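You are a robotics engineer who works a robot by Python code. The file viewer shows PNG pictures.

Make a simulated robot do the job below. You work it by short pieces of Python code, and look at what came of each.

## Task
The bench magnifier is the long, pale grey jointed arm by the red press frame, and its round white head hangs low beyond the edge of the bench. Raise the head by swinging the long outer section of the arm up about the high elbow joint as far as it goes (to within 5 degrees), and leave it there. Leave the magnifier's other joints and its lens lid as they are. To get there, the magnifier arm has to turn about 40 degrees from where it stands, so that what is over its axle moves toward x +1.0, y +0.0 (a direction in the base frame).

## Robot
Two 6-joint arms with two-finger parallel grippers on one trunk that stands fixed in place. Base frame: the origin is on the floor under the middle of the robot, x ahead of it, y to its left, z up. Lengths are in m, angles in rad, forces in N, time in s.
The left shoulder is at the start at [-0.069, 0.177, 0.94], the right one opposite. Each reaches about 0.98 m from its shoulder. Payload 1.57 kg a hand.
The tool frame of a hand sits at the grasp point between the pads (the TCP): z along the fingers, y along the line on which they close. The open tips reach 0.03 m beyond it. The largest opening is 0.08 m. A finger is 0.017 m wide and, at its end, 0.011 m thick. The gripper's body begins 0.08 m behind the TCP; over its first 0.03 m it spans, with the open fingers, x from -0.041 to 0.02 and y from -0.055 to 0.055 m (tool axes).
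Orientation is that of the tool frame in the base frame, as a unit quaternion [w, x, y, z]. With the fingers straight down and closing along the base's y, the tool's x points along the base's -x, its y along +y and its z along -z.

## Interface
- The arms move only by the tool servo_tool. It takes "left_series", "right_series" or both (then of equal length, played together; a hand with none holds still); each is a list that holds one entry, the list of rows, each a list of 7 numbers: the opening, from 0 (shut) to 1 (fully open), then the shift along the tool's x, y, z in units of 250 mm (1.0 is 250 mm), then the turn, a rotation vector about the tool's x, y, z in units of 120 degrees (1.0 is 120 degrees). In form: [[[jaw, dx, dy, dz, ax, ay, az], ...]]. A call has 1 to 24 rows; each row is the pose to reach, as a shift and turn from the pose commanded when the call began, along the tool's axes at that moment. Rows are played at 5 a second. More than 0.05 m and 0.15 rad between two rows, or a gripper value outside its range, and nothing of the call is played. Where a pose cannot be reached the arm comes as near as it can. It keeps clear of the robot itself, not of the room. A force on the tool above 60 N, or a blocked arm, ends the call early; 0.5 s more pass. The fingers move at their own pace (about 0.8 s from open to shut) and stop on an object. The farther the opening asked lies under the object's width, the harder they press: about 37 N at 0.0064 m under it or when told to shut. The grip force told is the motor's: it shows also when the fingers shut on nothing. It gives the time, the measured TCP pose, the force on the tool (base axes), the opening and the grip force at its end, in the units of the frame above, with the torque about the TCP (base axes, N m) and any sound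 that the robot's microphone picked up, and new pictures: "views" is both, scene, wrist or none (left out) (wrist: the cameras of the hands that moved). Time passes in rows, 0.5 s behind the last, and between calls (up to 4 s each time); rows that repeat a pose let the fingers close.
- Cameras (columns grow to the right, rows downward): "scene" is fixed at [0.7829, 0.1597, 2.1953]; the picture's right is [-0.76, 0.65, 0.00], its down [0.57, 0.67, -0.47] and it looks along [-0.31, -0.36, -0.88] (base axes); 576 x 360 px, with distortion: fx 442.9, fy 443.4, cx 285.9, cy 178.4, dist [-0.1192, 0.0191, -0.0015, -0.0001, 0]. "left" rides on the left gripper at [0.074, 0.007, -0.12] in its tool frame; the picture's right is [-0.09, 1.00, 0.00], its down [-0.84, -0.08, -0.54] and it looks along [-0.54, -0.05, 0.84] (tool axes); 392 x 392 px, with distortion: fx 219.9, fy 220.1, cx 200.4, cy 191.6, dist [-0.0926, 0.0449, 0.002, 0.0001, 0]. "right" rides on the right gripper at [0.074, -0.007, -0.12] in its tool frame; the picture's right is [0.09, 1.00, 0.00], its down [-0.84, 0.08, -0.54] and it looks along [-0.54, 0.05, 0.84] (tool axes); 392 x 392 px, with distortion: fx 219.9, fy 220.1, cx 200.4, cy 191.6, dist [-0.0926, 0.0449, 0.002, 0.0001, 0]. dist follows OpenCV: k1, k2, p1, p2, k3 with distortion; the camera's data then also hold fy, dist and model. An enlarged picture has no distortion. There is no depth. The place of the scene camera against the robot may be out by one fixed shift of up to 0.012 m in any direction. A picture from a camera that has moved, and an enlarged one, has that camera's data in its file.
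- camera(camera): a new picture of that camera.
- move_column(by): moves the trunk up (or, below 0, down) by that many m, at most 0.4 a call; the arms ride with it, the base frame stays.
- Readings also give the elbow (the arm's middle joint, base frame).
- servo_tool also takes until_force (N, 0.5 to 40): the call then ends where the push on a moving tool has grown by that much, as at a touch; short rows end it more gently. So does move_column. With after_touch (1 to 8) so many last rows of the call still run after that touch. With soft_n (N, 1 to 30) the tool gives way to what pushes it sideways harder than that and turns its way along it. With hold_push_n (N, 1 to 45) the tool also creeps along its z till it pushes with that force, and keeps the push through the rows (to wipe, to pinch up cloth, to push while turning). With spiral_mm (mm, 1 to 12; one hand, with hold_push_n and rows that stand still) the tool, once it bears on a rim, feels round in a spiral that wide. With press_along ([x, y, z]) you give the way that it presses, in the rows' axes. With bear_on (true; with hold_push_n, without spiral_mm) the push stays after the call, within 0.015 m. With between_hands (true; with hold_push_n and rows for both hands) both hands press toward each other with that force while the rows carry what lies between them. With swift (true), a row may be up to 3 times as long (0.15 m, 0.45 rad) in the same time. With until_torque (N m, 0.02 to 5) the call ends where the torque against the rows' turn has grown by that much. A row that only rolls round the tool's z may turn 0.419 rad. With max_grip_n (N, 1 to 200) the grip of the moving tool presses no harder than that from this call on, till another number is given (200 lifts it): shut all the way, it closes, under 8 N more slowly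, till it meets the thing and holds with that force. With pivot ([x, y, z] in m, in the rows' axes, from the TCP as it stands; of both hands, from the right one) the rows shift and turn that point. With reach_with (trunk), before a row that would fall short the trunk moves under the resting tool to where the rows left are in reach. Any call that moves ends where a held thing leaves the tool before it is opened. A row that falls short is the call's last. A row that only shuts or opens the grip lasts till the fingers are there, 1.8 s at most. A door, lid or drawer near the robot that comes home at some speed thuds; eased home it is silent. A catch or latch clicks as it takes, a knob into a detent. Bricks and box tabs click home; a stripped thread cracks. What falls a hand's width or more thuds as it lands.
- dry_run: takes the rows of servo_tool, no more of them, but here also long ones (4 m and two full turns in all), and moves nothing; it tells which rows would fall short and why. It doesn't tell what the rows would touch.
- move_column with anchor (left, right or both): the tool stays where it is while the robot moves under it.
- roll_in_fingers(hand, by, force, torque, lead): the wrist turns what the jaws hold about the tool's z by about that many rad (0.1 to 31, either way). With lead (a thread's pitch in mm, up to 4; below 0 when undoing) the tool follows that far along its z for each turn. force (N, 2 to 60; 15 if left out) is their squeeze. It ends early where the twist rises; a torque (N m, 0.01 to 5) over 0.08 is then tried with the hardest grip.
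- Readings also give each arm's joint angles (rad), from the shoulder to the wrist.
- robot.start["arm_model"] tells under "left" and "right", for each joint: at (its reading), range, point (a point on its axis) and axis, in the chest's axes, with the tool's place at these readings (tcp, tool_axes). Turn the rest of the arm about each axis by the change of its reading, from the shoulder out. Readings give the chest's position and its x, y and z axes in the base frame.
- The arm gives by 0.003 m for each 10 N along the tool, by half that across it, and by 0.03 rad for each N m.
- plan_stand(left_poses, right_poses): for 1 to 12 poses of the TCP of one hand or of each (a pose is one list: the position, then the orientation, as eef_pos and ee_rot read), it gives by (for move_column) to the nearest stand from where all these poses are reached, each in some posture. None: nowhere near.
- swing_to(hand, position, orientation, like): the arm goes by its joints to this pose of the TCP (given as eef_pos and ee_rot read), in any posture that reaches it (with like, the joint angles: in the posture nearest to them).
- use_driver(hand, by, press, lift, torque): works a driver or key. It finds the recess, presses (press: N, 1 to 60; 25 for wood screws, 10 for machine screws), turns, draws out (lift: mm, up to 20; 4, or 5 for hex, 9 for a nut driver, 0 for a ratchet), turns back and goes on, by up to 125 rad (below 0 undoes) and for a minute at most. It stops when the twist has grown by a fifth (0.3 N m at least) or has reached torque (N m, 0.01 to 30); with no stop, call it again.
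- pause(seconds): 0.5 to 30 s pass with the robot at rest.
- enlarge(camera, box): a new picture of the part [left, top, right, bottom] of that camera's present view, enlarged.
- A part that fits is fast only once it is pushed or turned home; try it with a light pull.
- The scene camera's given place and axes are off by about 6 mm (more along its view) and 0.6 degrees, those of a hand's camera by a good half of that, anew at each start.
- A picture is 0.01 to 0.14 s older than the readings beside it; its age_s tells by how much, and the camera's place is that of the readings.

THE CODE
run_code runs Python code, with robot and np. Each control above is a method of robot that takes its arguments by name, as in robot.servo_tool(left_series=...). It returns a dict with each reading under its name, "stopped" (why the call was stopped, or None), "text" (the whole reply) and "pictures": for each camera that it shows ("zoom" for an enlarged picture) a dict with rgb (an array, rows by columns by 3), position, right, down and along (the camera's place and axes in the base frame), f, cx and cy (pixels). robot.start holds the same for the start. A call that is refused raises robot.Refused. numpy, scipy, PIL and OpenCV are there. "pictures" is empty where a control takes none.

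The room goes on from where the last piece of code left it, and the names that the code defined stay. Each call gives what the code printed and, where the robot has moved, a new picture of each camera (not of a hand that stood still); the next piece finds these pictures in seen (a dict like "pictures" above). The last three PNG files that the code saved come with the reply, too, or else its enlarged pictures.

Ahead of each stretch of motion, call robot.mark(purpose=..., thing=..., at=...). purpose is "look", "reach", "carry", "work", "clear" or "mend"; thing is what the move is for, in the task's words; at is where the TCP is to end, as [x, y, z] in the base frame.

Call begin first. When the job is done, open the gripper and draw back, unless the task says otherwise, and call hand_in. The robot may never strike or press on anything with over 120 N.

Request:
begin()

```text
The code runs in /workdir/runs/start0.
time_s: 0.0
left_eef_pos: [0.4836, 0.1765, 1.1822]
left_ee_rot: [0.0, 0.0, 1.0, 0.0]
left_contact_force: [0.3, -0.2, -0.6]
left_moment: [0.0, 0.04, 0.03]
left_width: 0.0803
left_grip_force: 0.0
left_joint angles: [0.0, 0.567, 0.0, 0.604, 0.0, 1.396, 0.0]
left_elbow: [0.1635, 0.1766, 1.1935]
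right_eef_pos: [0.3798, -0.1767, 1.1807]
right_ee_rot: [0.002, 0.0, 1.0, 0.0]
right_contact_force: [0.1, 0.1, -0.7]
right_moment: [0.01, 0.0, 0.0]
right_width: 0.0803
right_grip_force: 0.1
right_joint angles: [0.0, 0.021, 0.0, 0.934, 0.0, 1.396, 0.0]
right_elbow: [-0.0032, -0.1757, 1.2759]
trunk travel left (down, up): [-0.224, 0.104]
chest position: [-0.0985, 0.0006, 0.9452]
chest axes: [[0.985, 0.0, -0.1727], [0.0, 1.0, 0.0], [0.1727, 0.0, 0.985]]
at 0 s; pictures: scene, right, left
```

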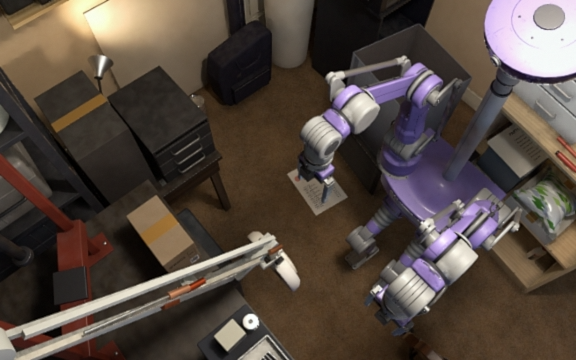

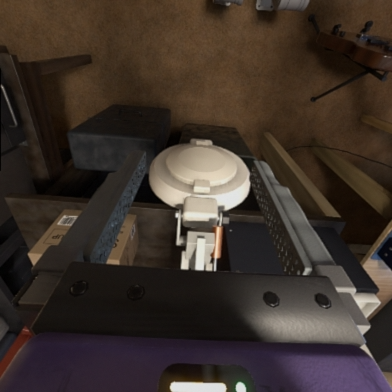

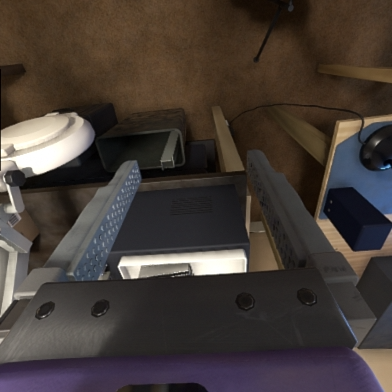

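```python
import json
s=robot.start
for k,v in s.items():
    if k not in('pictures',): print(k, v)
for c,p in s['pictures'].items():
    print(c,{k:v for k,v in p.items() if k!='rgb'})
from PIL import Image
for c,p in s['pictures'].items():
    Image.fromarray(p['rgb']).resize((p['rgb'].shape[1]*3,p['rgb'].shape[0]*3),Image.LANCZOS).save(f'{c}0.png')
```

```text
stopped None
text time_s: 0.0
left_eef_pos: [0.4836, 0.1765, 1.1822]
left_ee_rot: [0.0, 0.0, 1.0, 0.0]
left_contact_force: [0.3, -0.2, -0.6]
left_moment: [0.0, 0.04, 0.03]
left_width: 0.0803
left_grip_force: 0.0
left_joint angles: [0.0, 0.567, 0.0, 0.604, 0.0, 1.396, 0.0]
left_elbow: [0.1635, 0.1766, 1.1935]
right_eef_pos: [0.3798, -0.1767, 1.1807]
right_ee_rot: [0.002, 0.0, 1.0, 0.0]
right_contact_force: [0.1, 0.1, -0.7]
right_moment: [0.01, 0.0, 0.0]
right_width: 0.0803
right_grip_force: 0.1
right_joint angles: [0.0, 0.021, 0.0, 0.934, 0.0, 1.396, 0.0]
right_elbow: [-0.0032, -0.1757, 1.2759]
trunk travel left (down, up): [-0.224, 0.104]
chest position: [-0.0985, 0.0006, 0.9452]
chest axes: [[0.985, 0.0, -0.1727], [0.0, 1.0, 0.0], [0.1727, 0.0, 0.985]]
time_s 0.0
left_eef_pos [0.4836, 0.1765, 1.1822]
left_ee_rot [0.0, 0.0, 1.0, 0.0]
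left_contact_force [0.3, -0.2, -0.6]
left_moment [0.0, 0.04, 0.03]
left_width 0.0803
left_grip_force 0.0
left_joint angles [0.0, 0.567, 0.0, 0.604, 0.0, 1.396, 0.0]
left_elbow [0.1635, 0.1766, 1.1935]
right_eef_pos [0.3798, -0.1767, 1.1807]
right_ee_rot [0.002, 0.0, 1.0, 0.0]
right_contact_force [0.1, 0.1, -0.7]
right_moment [0.01, 0.0, 0.0]
right_width 0.0803
right_grip_force 0.1
right_joint angles [0.0, 0.021, 0.0, 0.934, 0.0, 1.396, 0.0]
right_elbow [-0.0032, -0.1757, 1.2759]
trunk travel left (down, up) [-0.224, 0.104]
chest position [-0.0985, 0.0006, 0.9452]
chest axes [[0.985, 0.0, -0.1727], [0.0, 1.0, 0.0], [0.1727, 0.0, 0.985]]
arm_model {'left': {'at': [0.00035, 0.56671, 0.0, 0.60319, 0.0, 1.39696, -0.00052], 'range': [[-2.25147, 2.25147], [-0.90757, 1.46608], [0.0, 0.0], [0.48869, 2.9147], [-2.86234, 2.86234], [-2.00713, 2.00713], [-3.00197, 3.00197]], 'point': [[0.03, 0.1766, -0.1619], [0.03, 0.1766, 0.0], [0.0853, 0.1766, 0.0869], [0.2142, 0.1766, 0.2896], [0.3939, 0.1767, 0.5505], [0.4939, 0.1767, 0.5505], [0.5052, 0.1767, 0.4864]], 'axis': [[0.0, 0.0, 1.0], [0.0, 0.0, 0.0], [0.0, 0.0, 0.0], [0.0, 0.0, 0.0], [-1.0, -0.0004, 0.0], [-0.0004, 1.0, -0.0001], [-0.173, 0.0, 0.9849]], 'slides': [False, False, False, False, False, False, False], 'tcp': [0.532, 0.1768, 0.3338], 'tool_axes': [[-0.9849, 0.0001, -0.173], [0.0001, 1.0, 0.0], [0.173, 0.0, -0.9849]]}, 'right': {'at': [0.0, 0.02129, 0.0, 0.93393, -0.00017, 1.39696, 0.00017], 'range': [[-2.25147, 2.25147], [-0.90757, 1.46608], [0.0, 0.0], [0.48869, 2.9147], [-2.86234, 2.86234], [-2.00713, 2.00713], [-3.00197, 3.00197]], 'point': [[0.03, -0.1766, -0.1619], [0.03, -0.1766, 0.0], [0.0322, -0.1766, 0.1029], [0.0373, -0.1766, 0.3431], [0.292, -0.1766, 0.5315], [0.392, -0.1766, 0.5315], [0.4033, -0.1766, 0.4675]],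 'axis': [[0.0, 0.0, -1.0], [0.0, 0.0, 0.0], [0.0, 0.0, 0.0], [0.0, 0.0, 0.0], [1.0, 0.0, 0.0], [0.0, 1.0, -0.0001], [0.173, -0.0001, -0.9849]], 'slides': [False, False, False, False, False, False, False], 'tcp': [0.4301, -0.1766, 0.3148], 'tool_axes': [[-0.9849, 0.0001, -0.173], [0.0002, 1.0, -0.0001], [0.173, -0.0001, -0.9849]]}}
scene {'position': array([0.7829, 0.1597, 2.1953]), 'right': array([-0.7602,  0.6497,  0.    ]), 'down': array([ 0.5719,  0.6691, -0.4746]), 'along': array([-0.3083, -0.3607, -0.8802]), 'f': 442.9, 'cx': 285.9, 'cy': 178.4, 'fy': 443.4, 'dist': array([-1.192e-01,  1.910e-02, -1.500e-03, -1.000e-04,  0.000e+00]), 'model': 'radial', 'age_s': 0.128}
right {'position': array([ 0.3057, -0.1836,  1.3021]), 'right': array([-9.270e-02,  9.957e-01,  7.000e-04]), 'down': array([0.836 , 0.0775, 0.5432]), 'along': array([ 0.5408,  0.0509, -0.8396]), 'f': 219.9, 'cx': 200.4, 'cy': 191.6, 'fy': 220.1, 'dist': array([-0.0926,  0.0449,  0.002 ,  0.0001,  0.    ]), 'model': 'radial', 'age_s': 0.128}
left {'position': array([0.4102, 0.1849, 1.3023]), 'right': array([9.240e-02, 9.957e-01, 5.000e-04]), 'down': array([ 0.836 , -0.0778,  0.5432]), 'along': array([ 0.541 , -0.0497, -0.8395]), 'f': 219.9, 'cx': 200.4, 'cy': 191.6, 'fy': 220.1, 'dist': array([-0.0926,  0.0449,  0.002 ,  0.0001,  0.    ]), 'model': 'radial', 'age_s': 0.124}
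at 0 s; pictures: scene0.png, right0.png, left0.png
```

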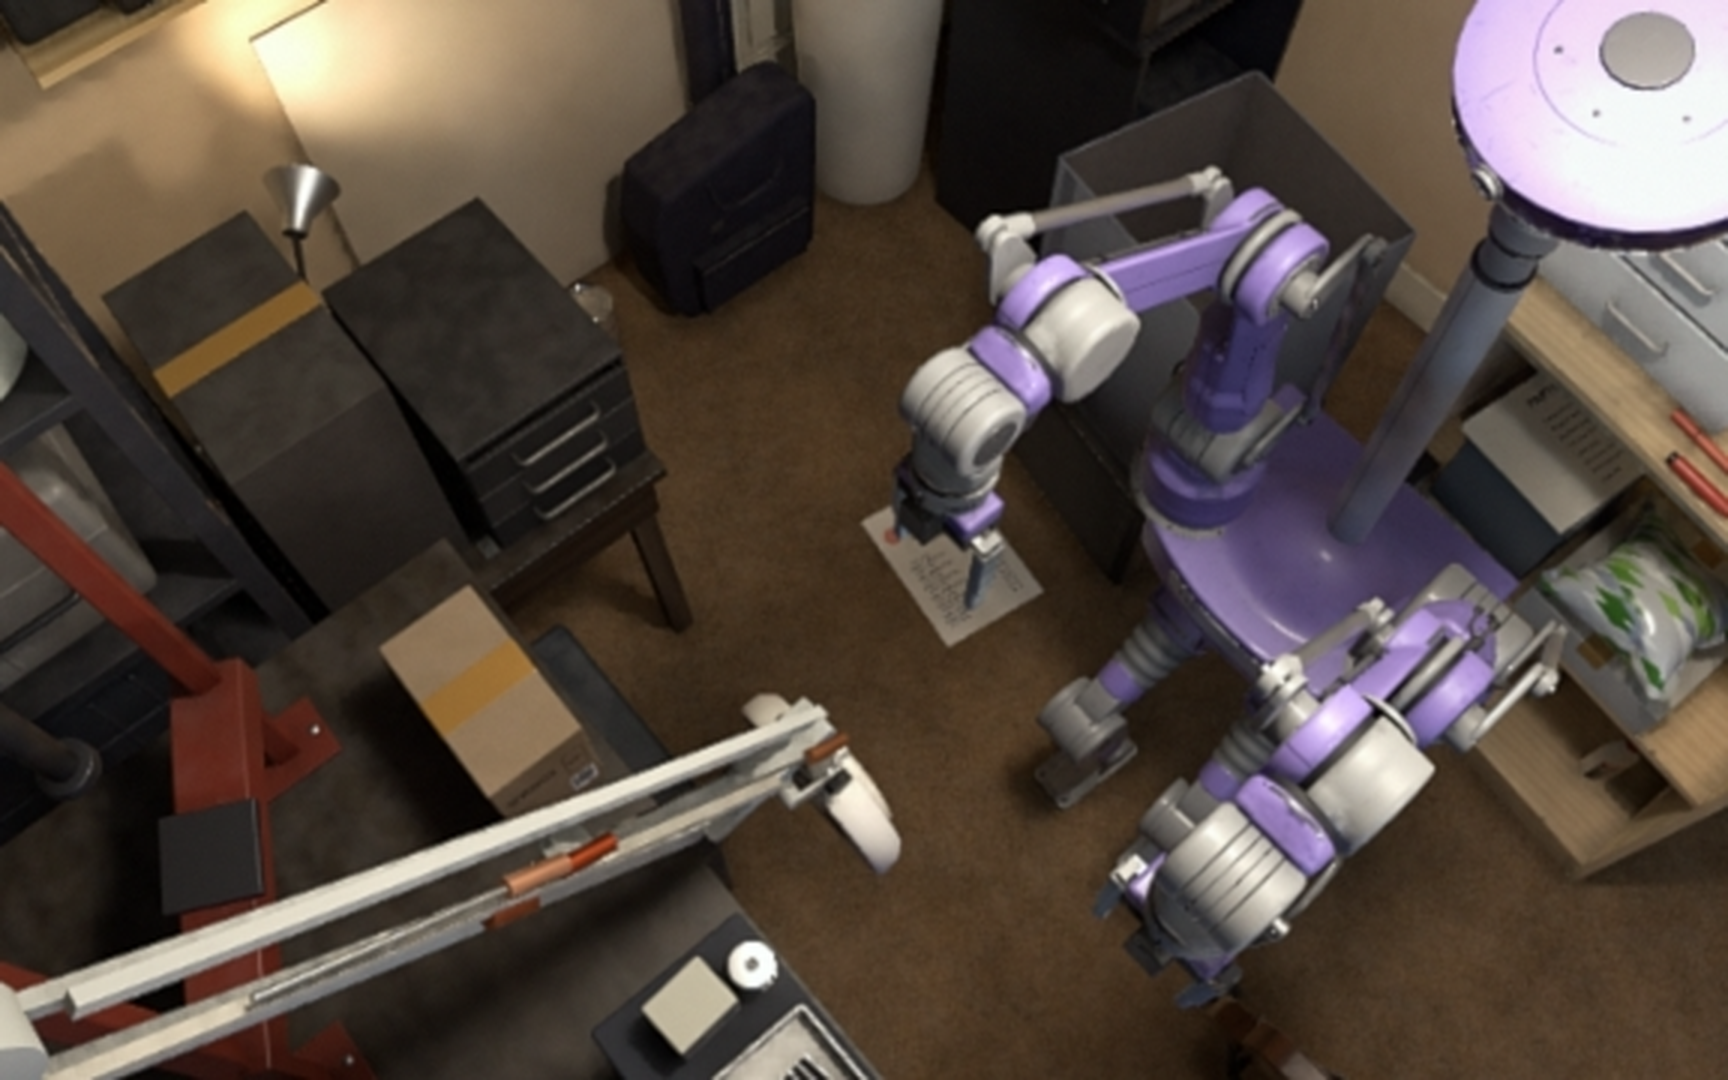

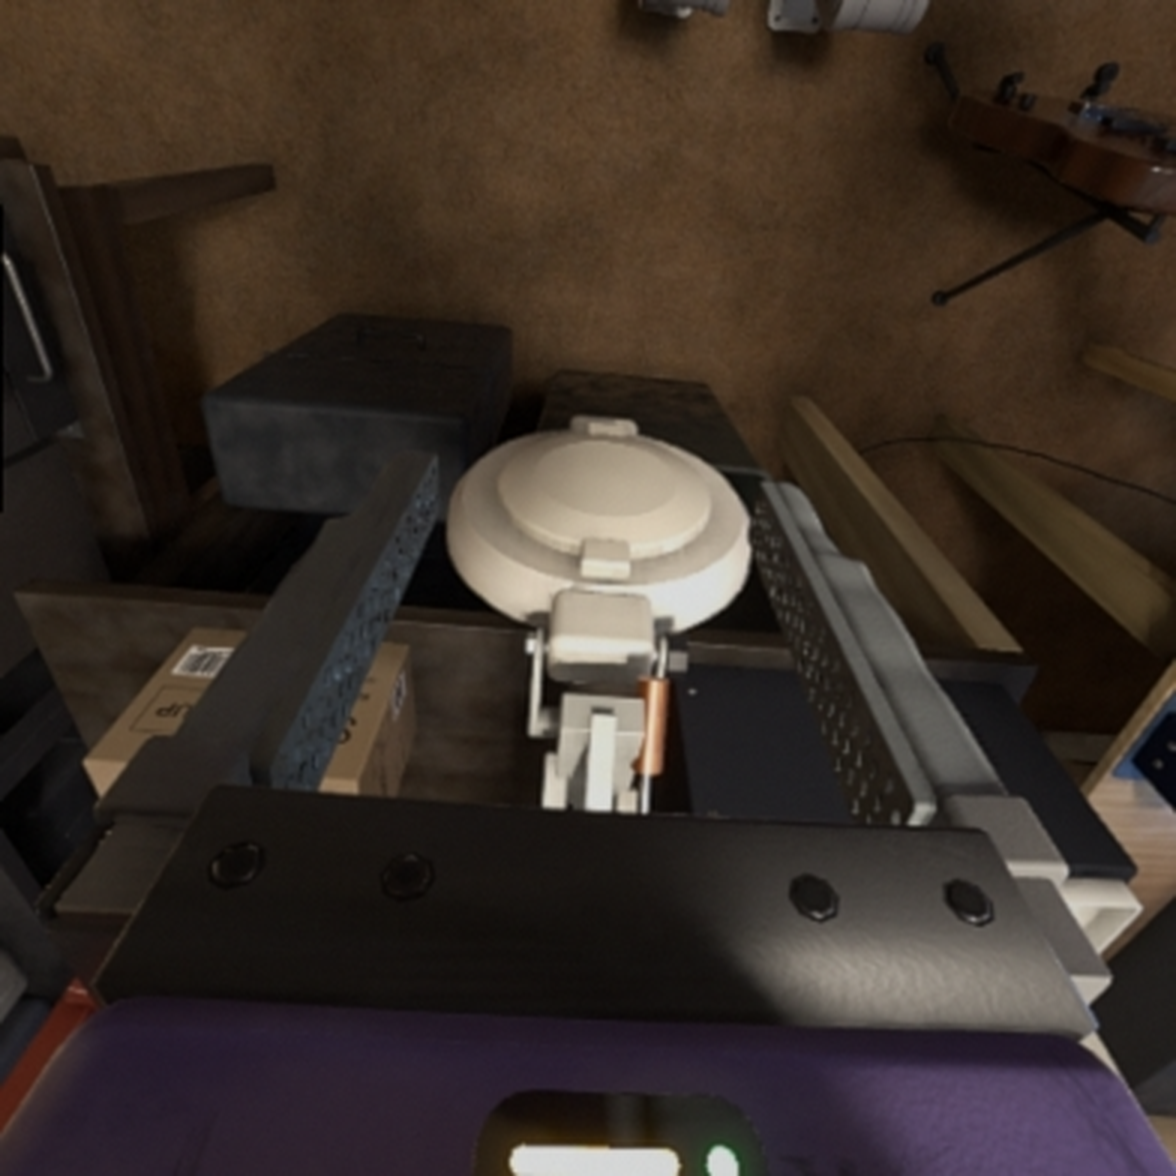

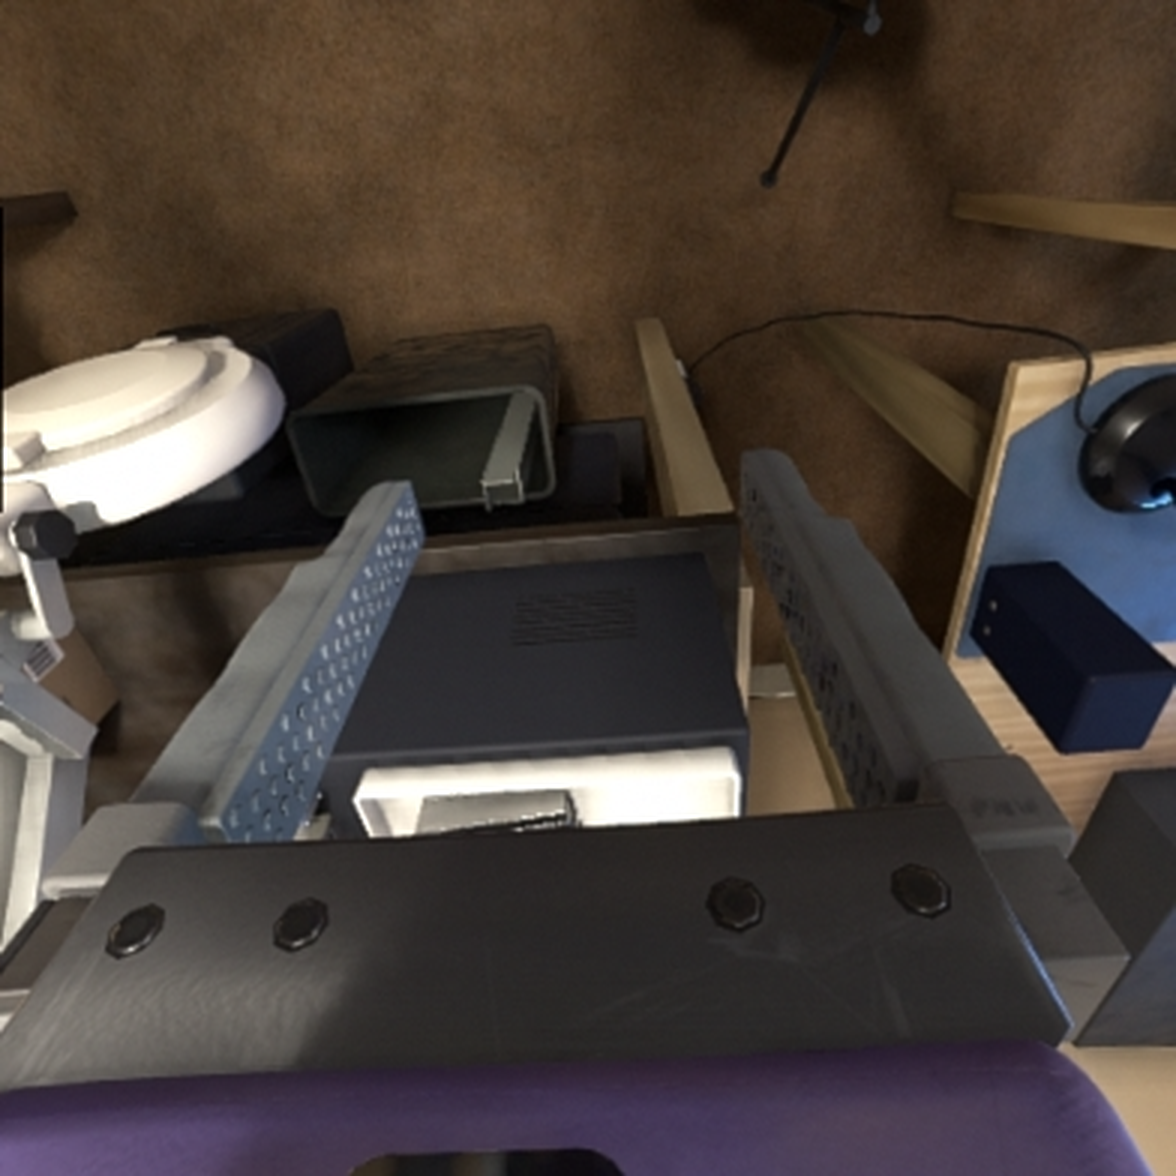

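```python
Z={}
def zoom(name,cam,box):
    r=robot.enlarge(camera=cam,box=box)
    p=r['pictures']['zoom']; Z[name]=p
    Image.fromarray(p['rgb']).save(name+'.png')
    print(name,p['rgb'].shape,{k:v for k,v in p.items() if k!='rgb'})
zoom('z1','scene',[210,210,320,300])
zoom('z2','scene',[110,240,240,340])
zoom('z3','scene',[0,270,130,360])
```

```text
z1 (358, 576, 3) {'position': array([0.7829, 0.1597, 2.1953]), 'right': array([-0.7602,  0.6497,  0.    ]), 'down': array([ 0.5719,  0.6691, -0.4746]), 'along': array([-0.3083, -0.3607, -0.8802]), 'f': 1732.6, 'cx': 371.0, 'cy': -123.7, 'age_s': 0.128}
z2 (358, 576, 3) {'position': array([0.7829, 0.1597, 2.1953]), 'right': array([-0.7602,  0.6497,  0.    ]), 'down': array([ 0.5719,  0.6691, -0.4746]), 'along': array([-0.3083, -0.3607, -0.8802]), 'f': 1498.2, 'cx': 674.8, 'cy': -209.1, 'age_s': 0.128}
z3 (358, 576, 3) {'position': array([0.7829, 0.1597, 2.1953]), 'right': array([-0.7602,  0.6497,  0.    ]), 'down': array([ 0.5719,  0.6691, -0.4746]), 'along': array([-0.3083, -0.3607, -0.8802]), 'f': 1544.6, 'cx': 1103.7, 'cy': -326.4, 'age_s': 0.128}
at 0 s; pictures: z1.png, z2.png, z3.png
```

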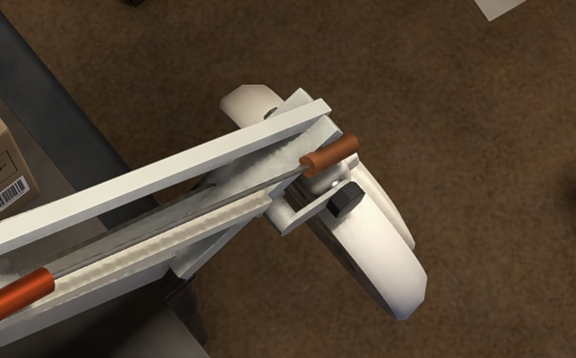

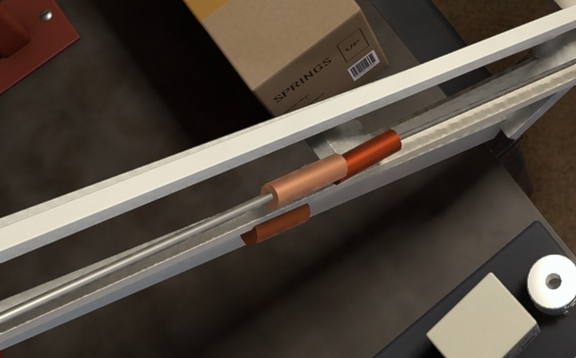

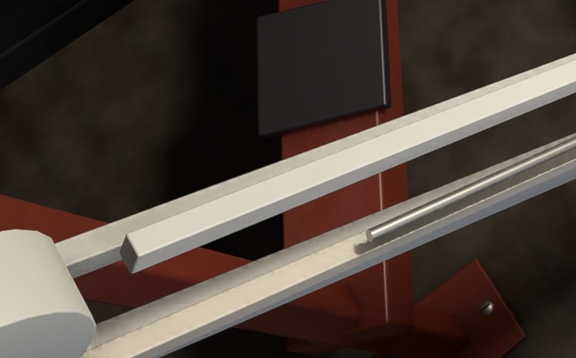

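```python
zoom('z4','right',[135,125,265,275])
zoom('z5','left',[0,100,120,230])
zoom('z6','left',[0,200,130,345])
```

```text
z4 (392, 392, 3) {'position': array([ 0.3057, -0.1836,  1.3021]), 'right': array([-9.270e-02,  9.957e-01,  7.000e-04]), 'down': array([0.836 , 0.0775, 0.5432]), 'along': array([ 0.5408,  0.0509, -0.8396]), 'f': 564.9, 'cx': 197.0, 'cy': 174.1, 'age_s': 0.128}
z5 (392, 392, 3) {'position': array([0.4102, 0.1849, 1.3023]), 'right': array([9.240e-02, 9.957e-01, 5.000e-04]), 'down': array([ 0.836 , -0.0778,  0.5432]), 'along': array([ 0.541 , -0.0497, -0.8395]), 'f': 630.9, 'cx': 603.7, 'cy': 277.6, 'age_s': 0.124}
z6 (392, 392, 3) {'position': array([0.4102, 0.1849, 1.3023]), 'right': array([9.240e-02, 9.957e-01, 5.000e-04]), 'down': array([ 0.836 , -0.0778,  0.5432]), 'along': array([ 0.541 , -0.0497, -0.8395]), 'f': 568.8, 'cx': 544.3, 'cy': -21.7, 'age_s': 0.124}
at 0 s; pictures: z4.png, z5.png, z6.png
```

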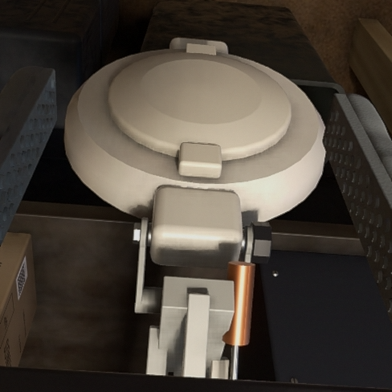

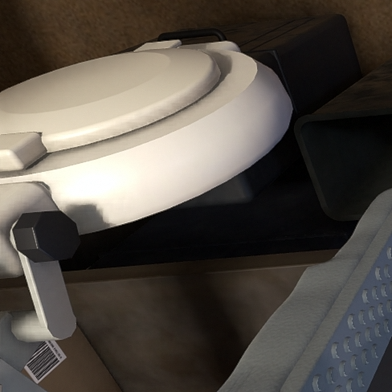

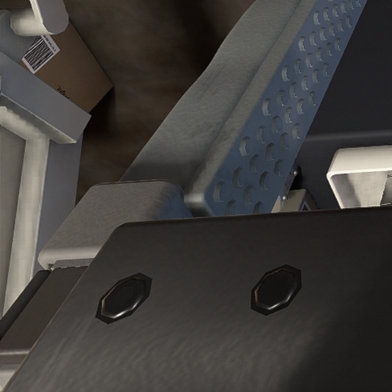

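```python
zoom('z7','scene',[0,180,310,360])
zoom('z8','scene',[240,222,305,268])
zoom('z9','scene',[0,315,70,360])
```

```text
z7 (358, 576, 3) {'position': array([0.7829, 0.1597, 2.1953]), 'right': array([-0.7602,  0.6497,  0.    ]), 'down': array([ 0.5719,  0.6691, -0.4746]), 'along': array([-0.3083, -0.3607, -0.8802]), 'f': 765.7, 'cx': 533.3, 'cy': 15.5, 'age_s': 0.128}
z8 (358, 576, 3) {'position': array([0.7829, 0.1597, 2.1953]), 'right': array([-0.7602,  0.6497,  0.    ]), 'down': array([ 0.5719,  0.6691, -0.4746]), 'along': array([-0.3083, -0.3607, -0.8802]), 'f': 3415.8, 'cx': 392.0, 'cy': -336.7, 'age_s': 0.128}
z9 (358, 576, 3) {'position': array([0.7829, 0.1597, 2.1953]), 'right': array([-0.7602,  0.6497,  0.    ]), 'down': array([ 0.5719,  0.6691, -0.4746]), 'along': array([-0.3083, -0.3607, -0.8802]), 'f': 2954.3, 'cx': 2068.4, 'cy': -951.3, 'age_s': 0.128}
at 0 s; pictures: z7.png, z8.png, z9.png
```

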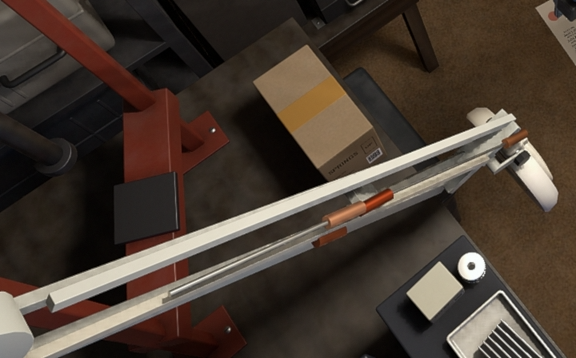

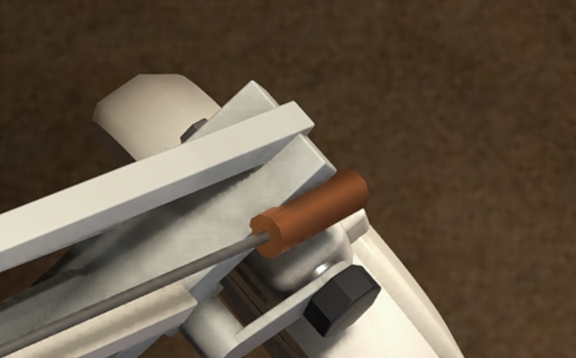

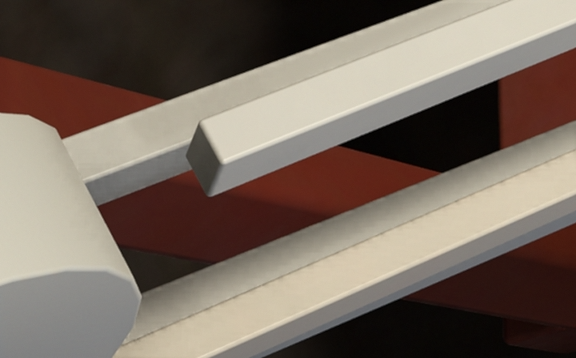

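```python
import cv2
def ray(p,u,v):
    if 'dist' in p and p.get('dist') is not None:
        K=np.array([[p['f'],0,p['cx']],[0,p.get('fy',p['f']),p['cy']],[0,0,1]])
        x,y=cv2.undistortPoints(np.array([[[u,v]]],float),K,np.array(p['dist']))[0,0]
    else:
        x=(u-p['cx'])/p['f']; y=(v-p['cy'])/p['f']
    d=np.array(p['along'])+x*np.array(p['right'])+y*np.array(p['down'])
    return np.array(p['position']),d/np.linalg.norm(d)
def tri(*obs):
    A=np.zeros((3,3));b=np.zeros(3);R=[]
    for n,u,v in obs:
        o,d=ray(Z[n],u,v);M=np.eye(3)-np.outer(d,d);A+=M;b+=M@o;R.append((o,M))
    X=np.linalg.solve(A,b)
    return X,[round(float(np.linalg.norm(M@(X-o))),4) for o,M in R]
def proj(p,X):
    X=np.atleast_2d(X)-np.array(p['position'])
    c=np.stack([X@p['right'],X@p['down'],X@p['along']],1)
    if 'dist' in p and p.get('dist') is not None:
        K=np.array([[p['f'],0,p['cx']],[0,p.get('fy',p['f']),p['cy']],[0,0,1]])
        return cv2.projectPoints(c,np.zeros(3),np.zeros(3),K,np.array(p['dist']))[0][:,0]
    return np.stack([p['cx']+p['f']*c[:,0]/c[:,2],p['cy']+p['f']*c[:,1]/c[:,2]],1)
np.set_printoptions(precision=4,suppress=True)
for c in s['pictures']: Z[c+'0']=s['pictures'][c]
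print('knob',tri(('z8',355,303),('z4',270,241),('z5',57,237)))
print('knob sr',tri(('z8',355,303),('z4',270,241)))
print('knob rl',tri(('z5',57,237),('z4',270,241)))
print('cu near',tri(('z8',355,188),('z4',242,265)))
print('cu far',tri(('z8',265,236),('z4',237,343)))
print('bar end a',tri(('z8',293,101),('z4',188,294)))
print('bar end b',tri(('z8',313,125),('z4',210,294)))
print('block a',tri(('z8',253,80),('z4',161,307)))
print('block b',tri(('z8',333,172),('z4',234,309)))
for n in ['z4','z6','z1','z2']:
    Image.fromarray(Z[n]['rgb']).resize((Z[n]['rgb'].shape[1]*3,Z[n]['rgb'].shape[0]*3),Image.LANCZOS).save(n+'b.png')
zoom('z10','right',[168,205,236,275])
Image.fromarray(Z['z10']['rgb']).resize((1176,1176),Image.LANCZOS).save('z10.png')
```

```text
knob (array([ 0.5455, -0.1228,  1.011 ]), [0.0136, 0.0108, 0.0041])
knob sr (array([ 0.5434, -0.1242,  1.0166]), [0.0118, 0.0118])
knob rl (array([ 0.5425, -0.1134,  1.0131]), [0.0022, 0.0022])
cu near (array([ 0.5265, -0.1464,  1.0595]), [0.0101, 0.0101])
cu far (array([ 0.5662, -0.1461,  1.0824]), [0.0107, 0.0107])
bar end a (array([ 0.5287, -0.1774,  1.083 ]), [0.0102, 0.0102])
bar end b (array([ 0.5284, -0.1659,  1.0825]), [0.0107, 0.0107])
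block a (array([ 0.5357, -0.1912,  1.0867]), [0.01, 0.01])
block b (array([ 0.535 , -0.15  ,  1.0849]), [0.0085, 0.0085])
z10 (392, 392, 3) {'position': array([ 0.3057, -0.1836,  1.3021]), 'right': array([-0.0927,  0.9957,  0.0007]), 'down': array([0.836 , 0.0775, 0.5432]), 'along': array([ 0.5408,  0.0509, -0.8396]), 'f': 1214.3, 'cx': 187.1, 'cy': -73.9, 'age_s': 0.128}
at 0 s; pictures: z1b.png, z2b.png, z10.png
```

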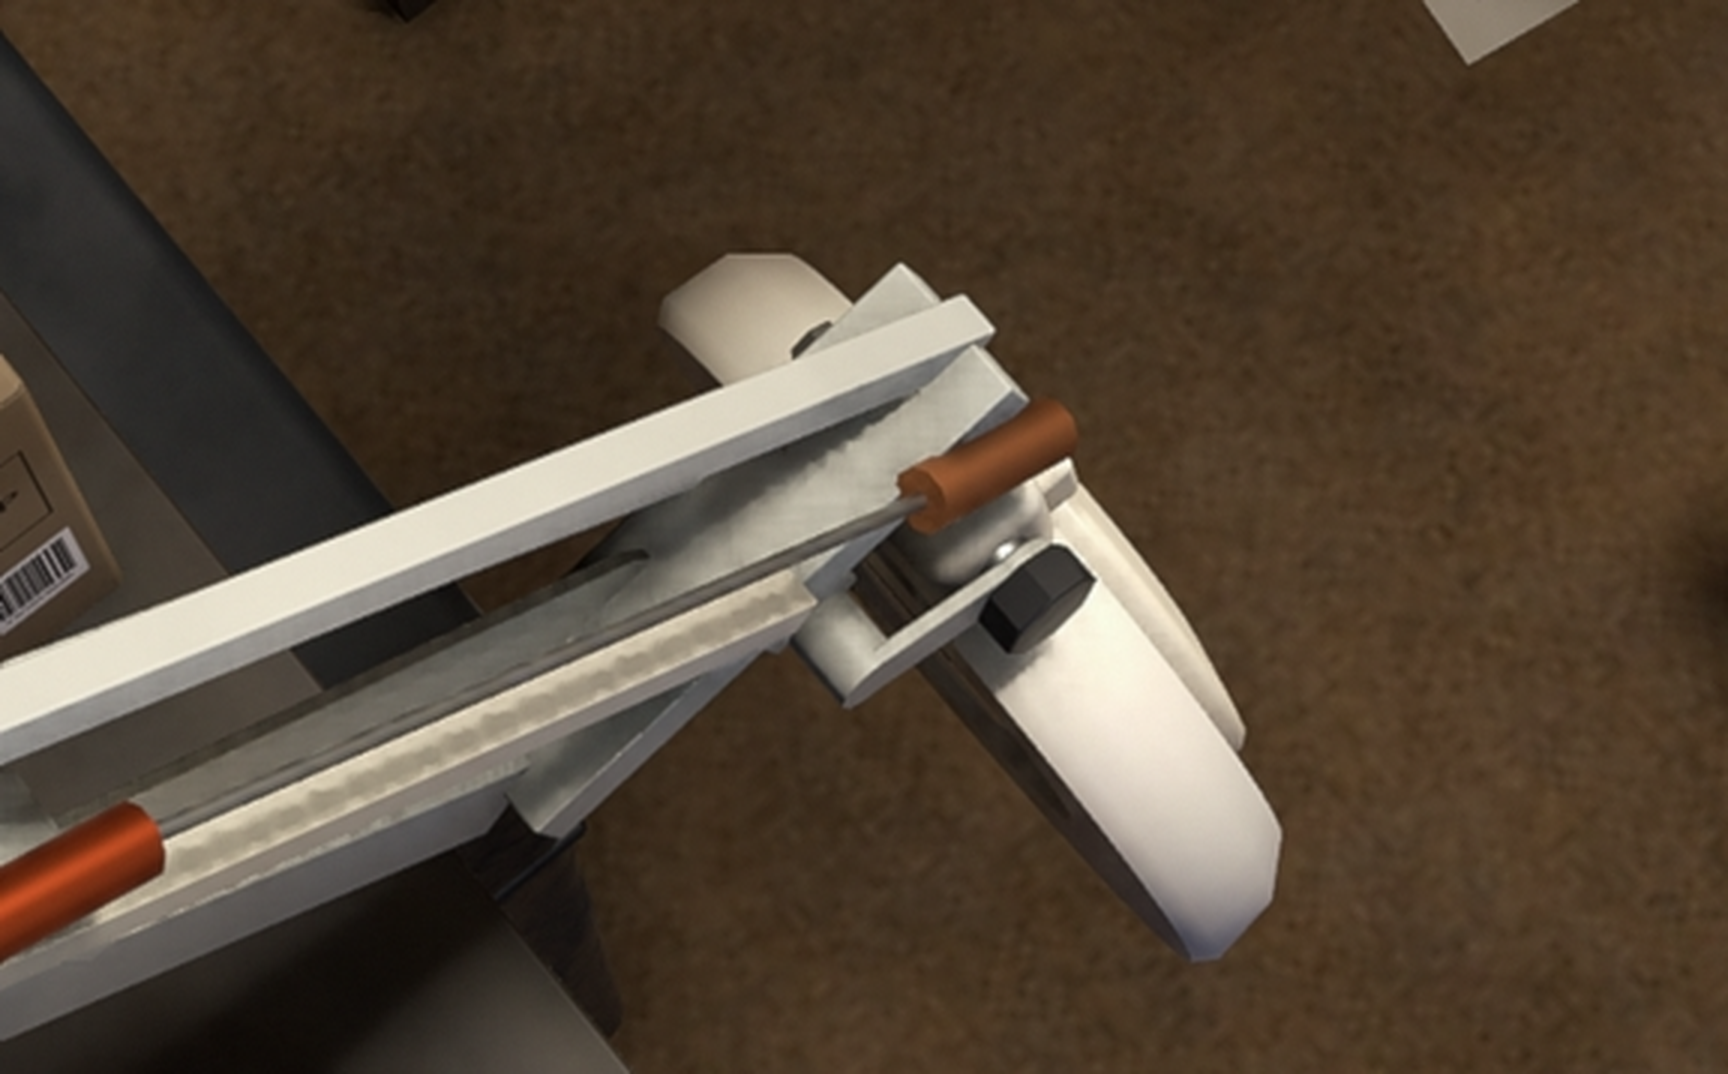

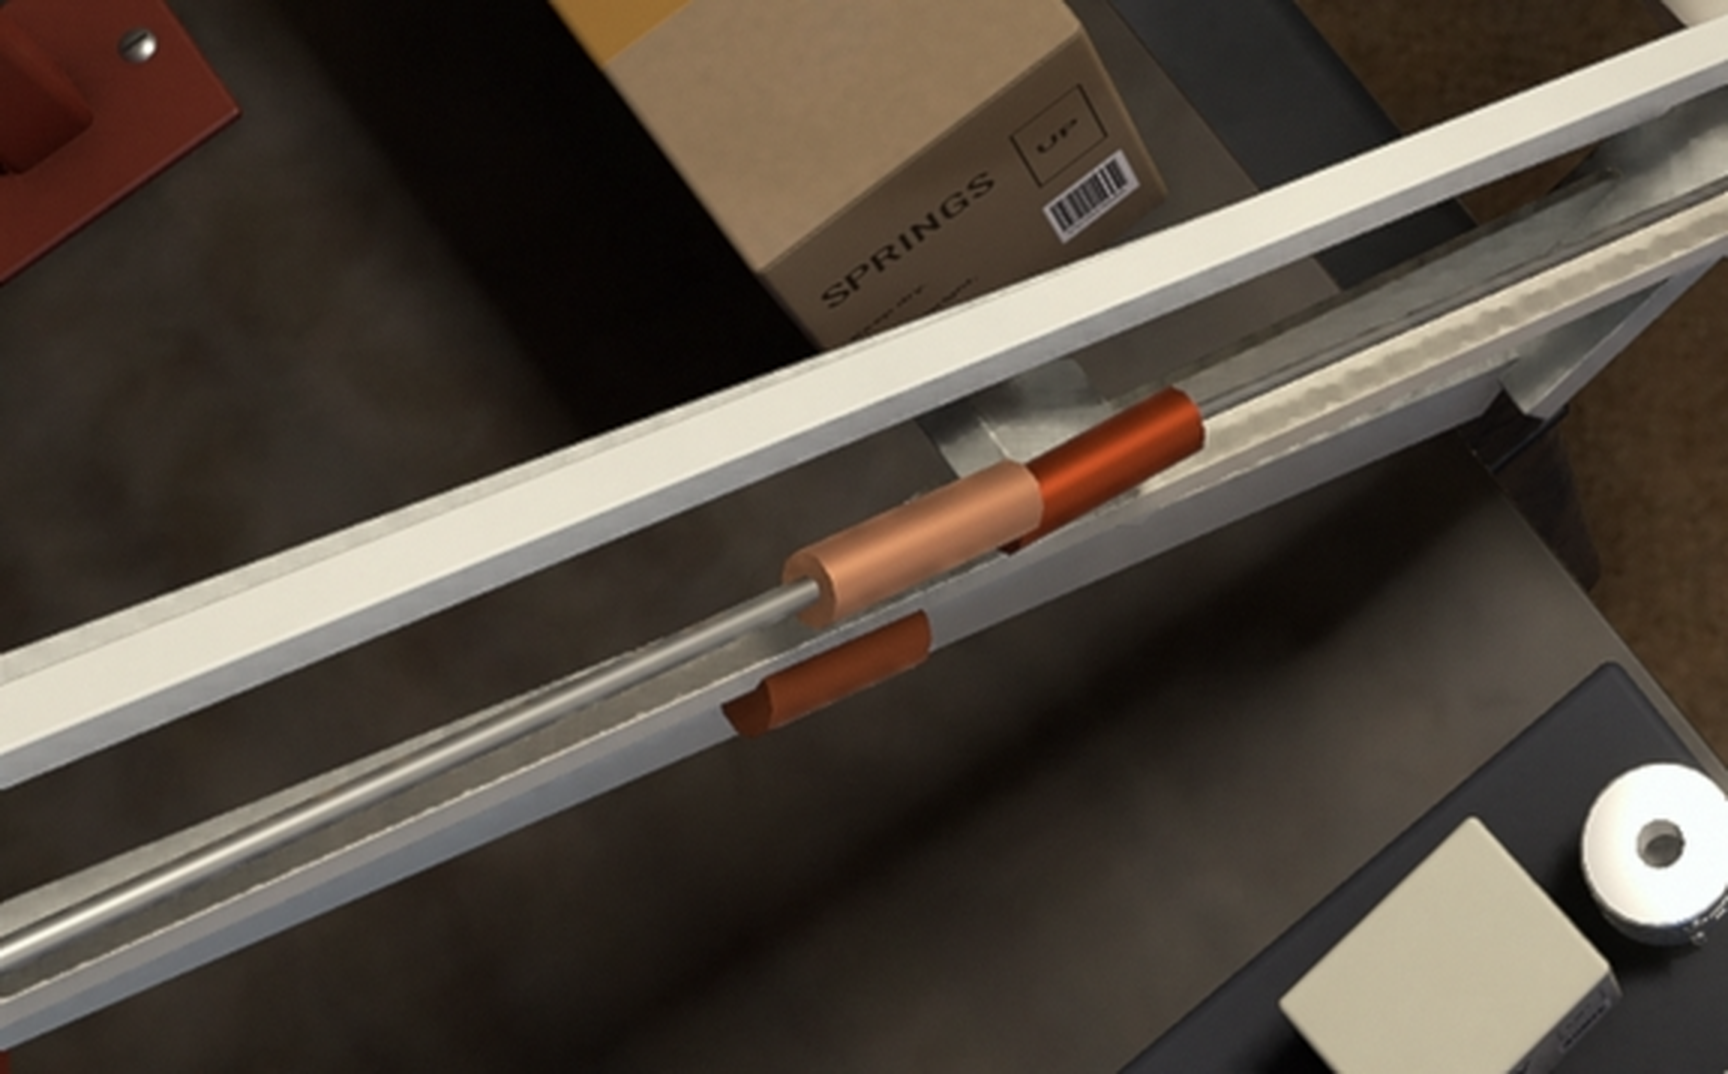

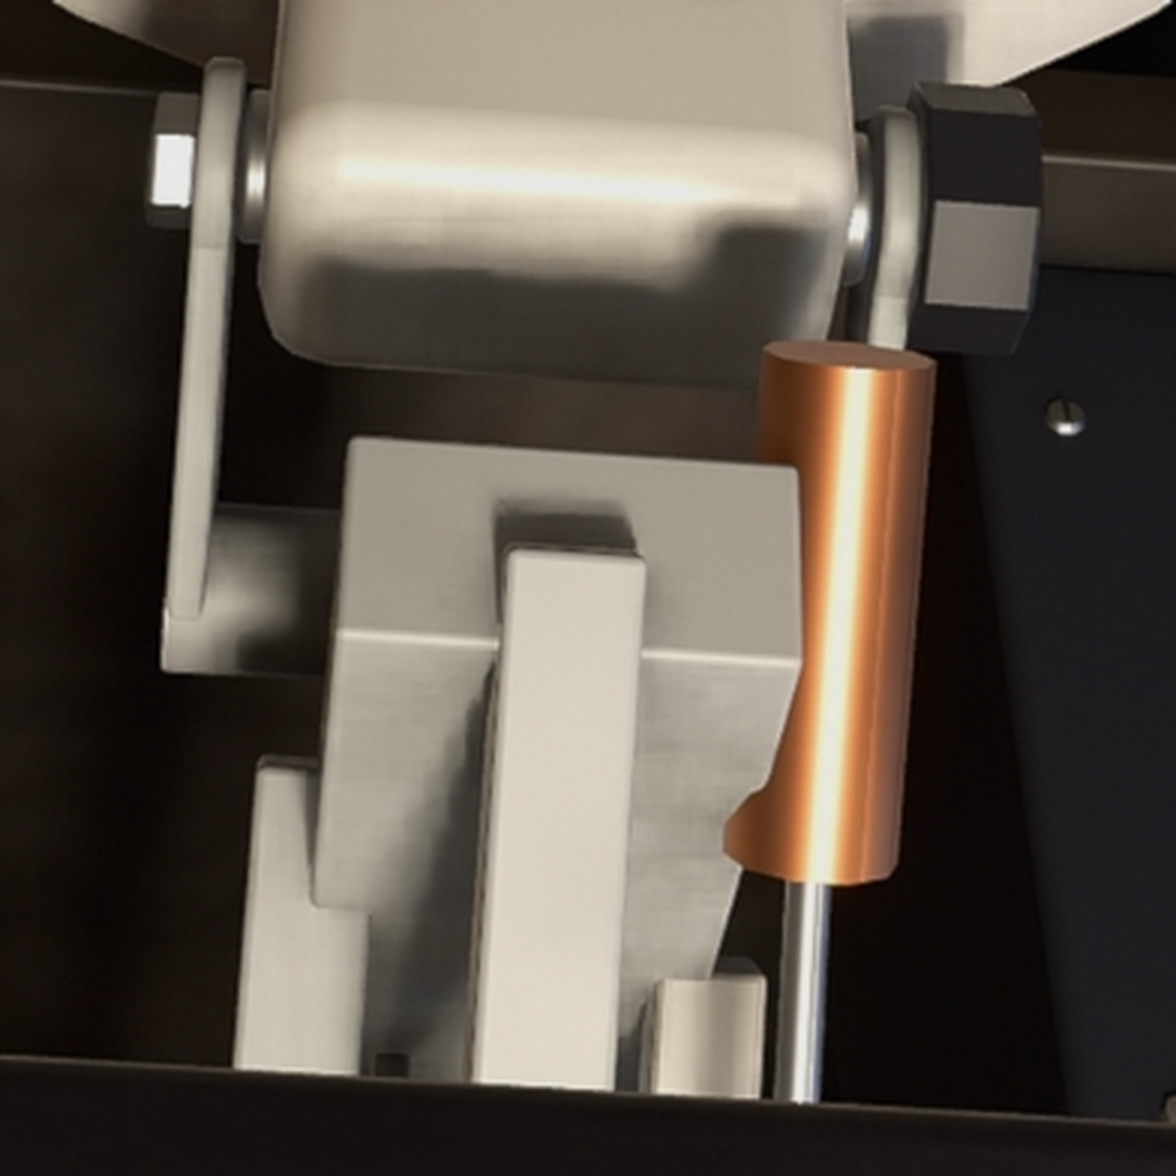

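```python
zoom('zf1','scene',[285,155,345,210])
zoom('zf2','scene',[355,280,425,340])
zoom('zl','left',[0,160,66,260])
for n in ['zf1','zf2','zl']:
    Image.fromarray(Z[n]['rgb']).resize((Z[n]['rgb'].shape[1]*3,Z[n]['rgb'].shape[0]*3),Image.LANCZOS).save(n+'.png')
for h,n in (('right','zf1'),('left','zf2')):
    t=np.array(s[h+'_eef_pos'])
    for sy in (-1,1):
        print(h,sy,[proj(Z[n],t+[dx,sy*dy,-0.03])[0]*3 for dx in (-0.005,0.005) for dy in (0.04,0.047)])
```

```text
zf1 (358, 576, 3) {'position': array([0.7829, 0.1597, 2.1953]), 'right': array([-0.7602,  0.6497,  0.    ]), 'down': array([ 0.5719,  0.6691, -0.4746]), 'along': array([-0.3083, -0.3607, -0.8802]), 'f': 2878.4, 'cx': 98.1, 'cy': 152.4, 'age_s': 0.128}
zf2 (358, 576, 3) {'position': array([0.7829, 0.1597, 2.1953]), 'right': array([-0.7602,  0.6497,  0.    ]), 'down': array([ 0.5719,  0.6691, -0.4746]), 'along': array([-0.3083, -0.3607, -0.8802]), 'f': 2483.8, 'cx': -309.8, 'cy': -575.5, 'age_s': 0.128}
zl (392, 392, 3) {'position': array([0.4102, 0.1849, 1.3023]), 'right': array([0.0924, 0.9957, 0.0005]), 'down': array([ 0.836 , -0.0778,  0.5432]), 'along': array([ 0.541 , -0.0497, -0.8395]), 'f': 822.6, 'cx': 787.1, 'cy': 125.7, 'age_s': 0.124}
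right -1 [array([774.5972, 534.1575]), array([740.3915, 499.8215]), array([720.1266, 576.2829]), array([685.9481, 541.7671])]
right 1 [array([1176.1667,  937.2572]), array([1212.2631,  973.4912]), array([1121.4057,  981.522 ]), array([1157.4786, 1017.9509])]
left -1 [array([649.916 , 504.5879]), array([612.8862, 464.9598]), array([599.0169, 553.2422]), array([562.0011, 513.3739])]
left 1 [array([1086.5093,  971.8147]), array([1125.9234, 1013.9943]), array([1035.486 , 1023.3469]), array([1074.8927, 1065.7904])]
at 0 s; pictures: zf1.png, zf2.png, zl.png
```

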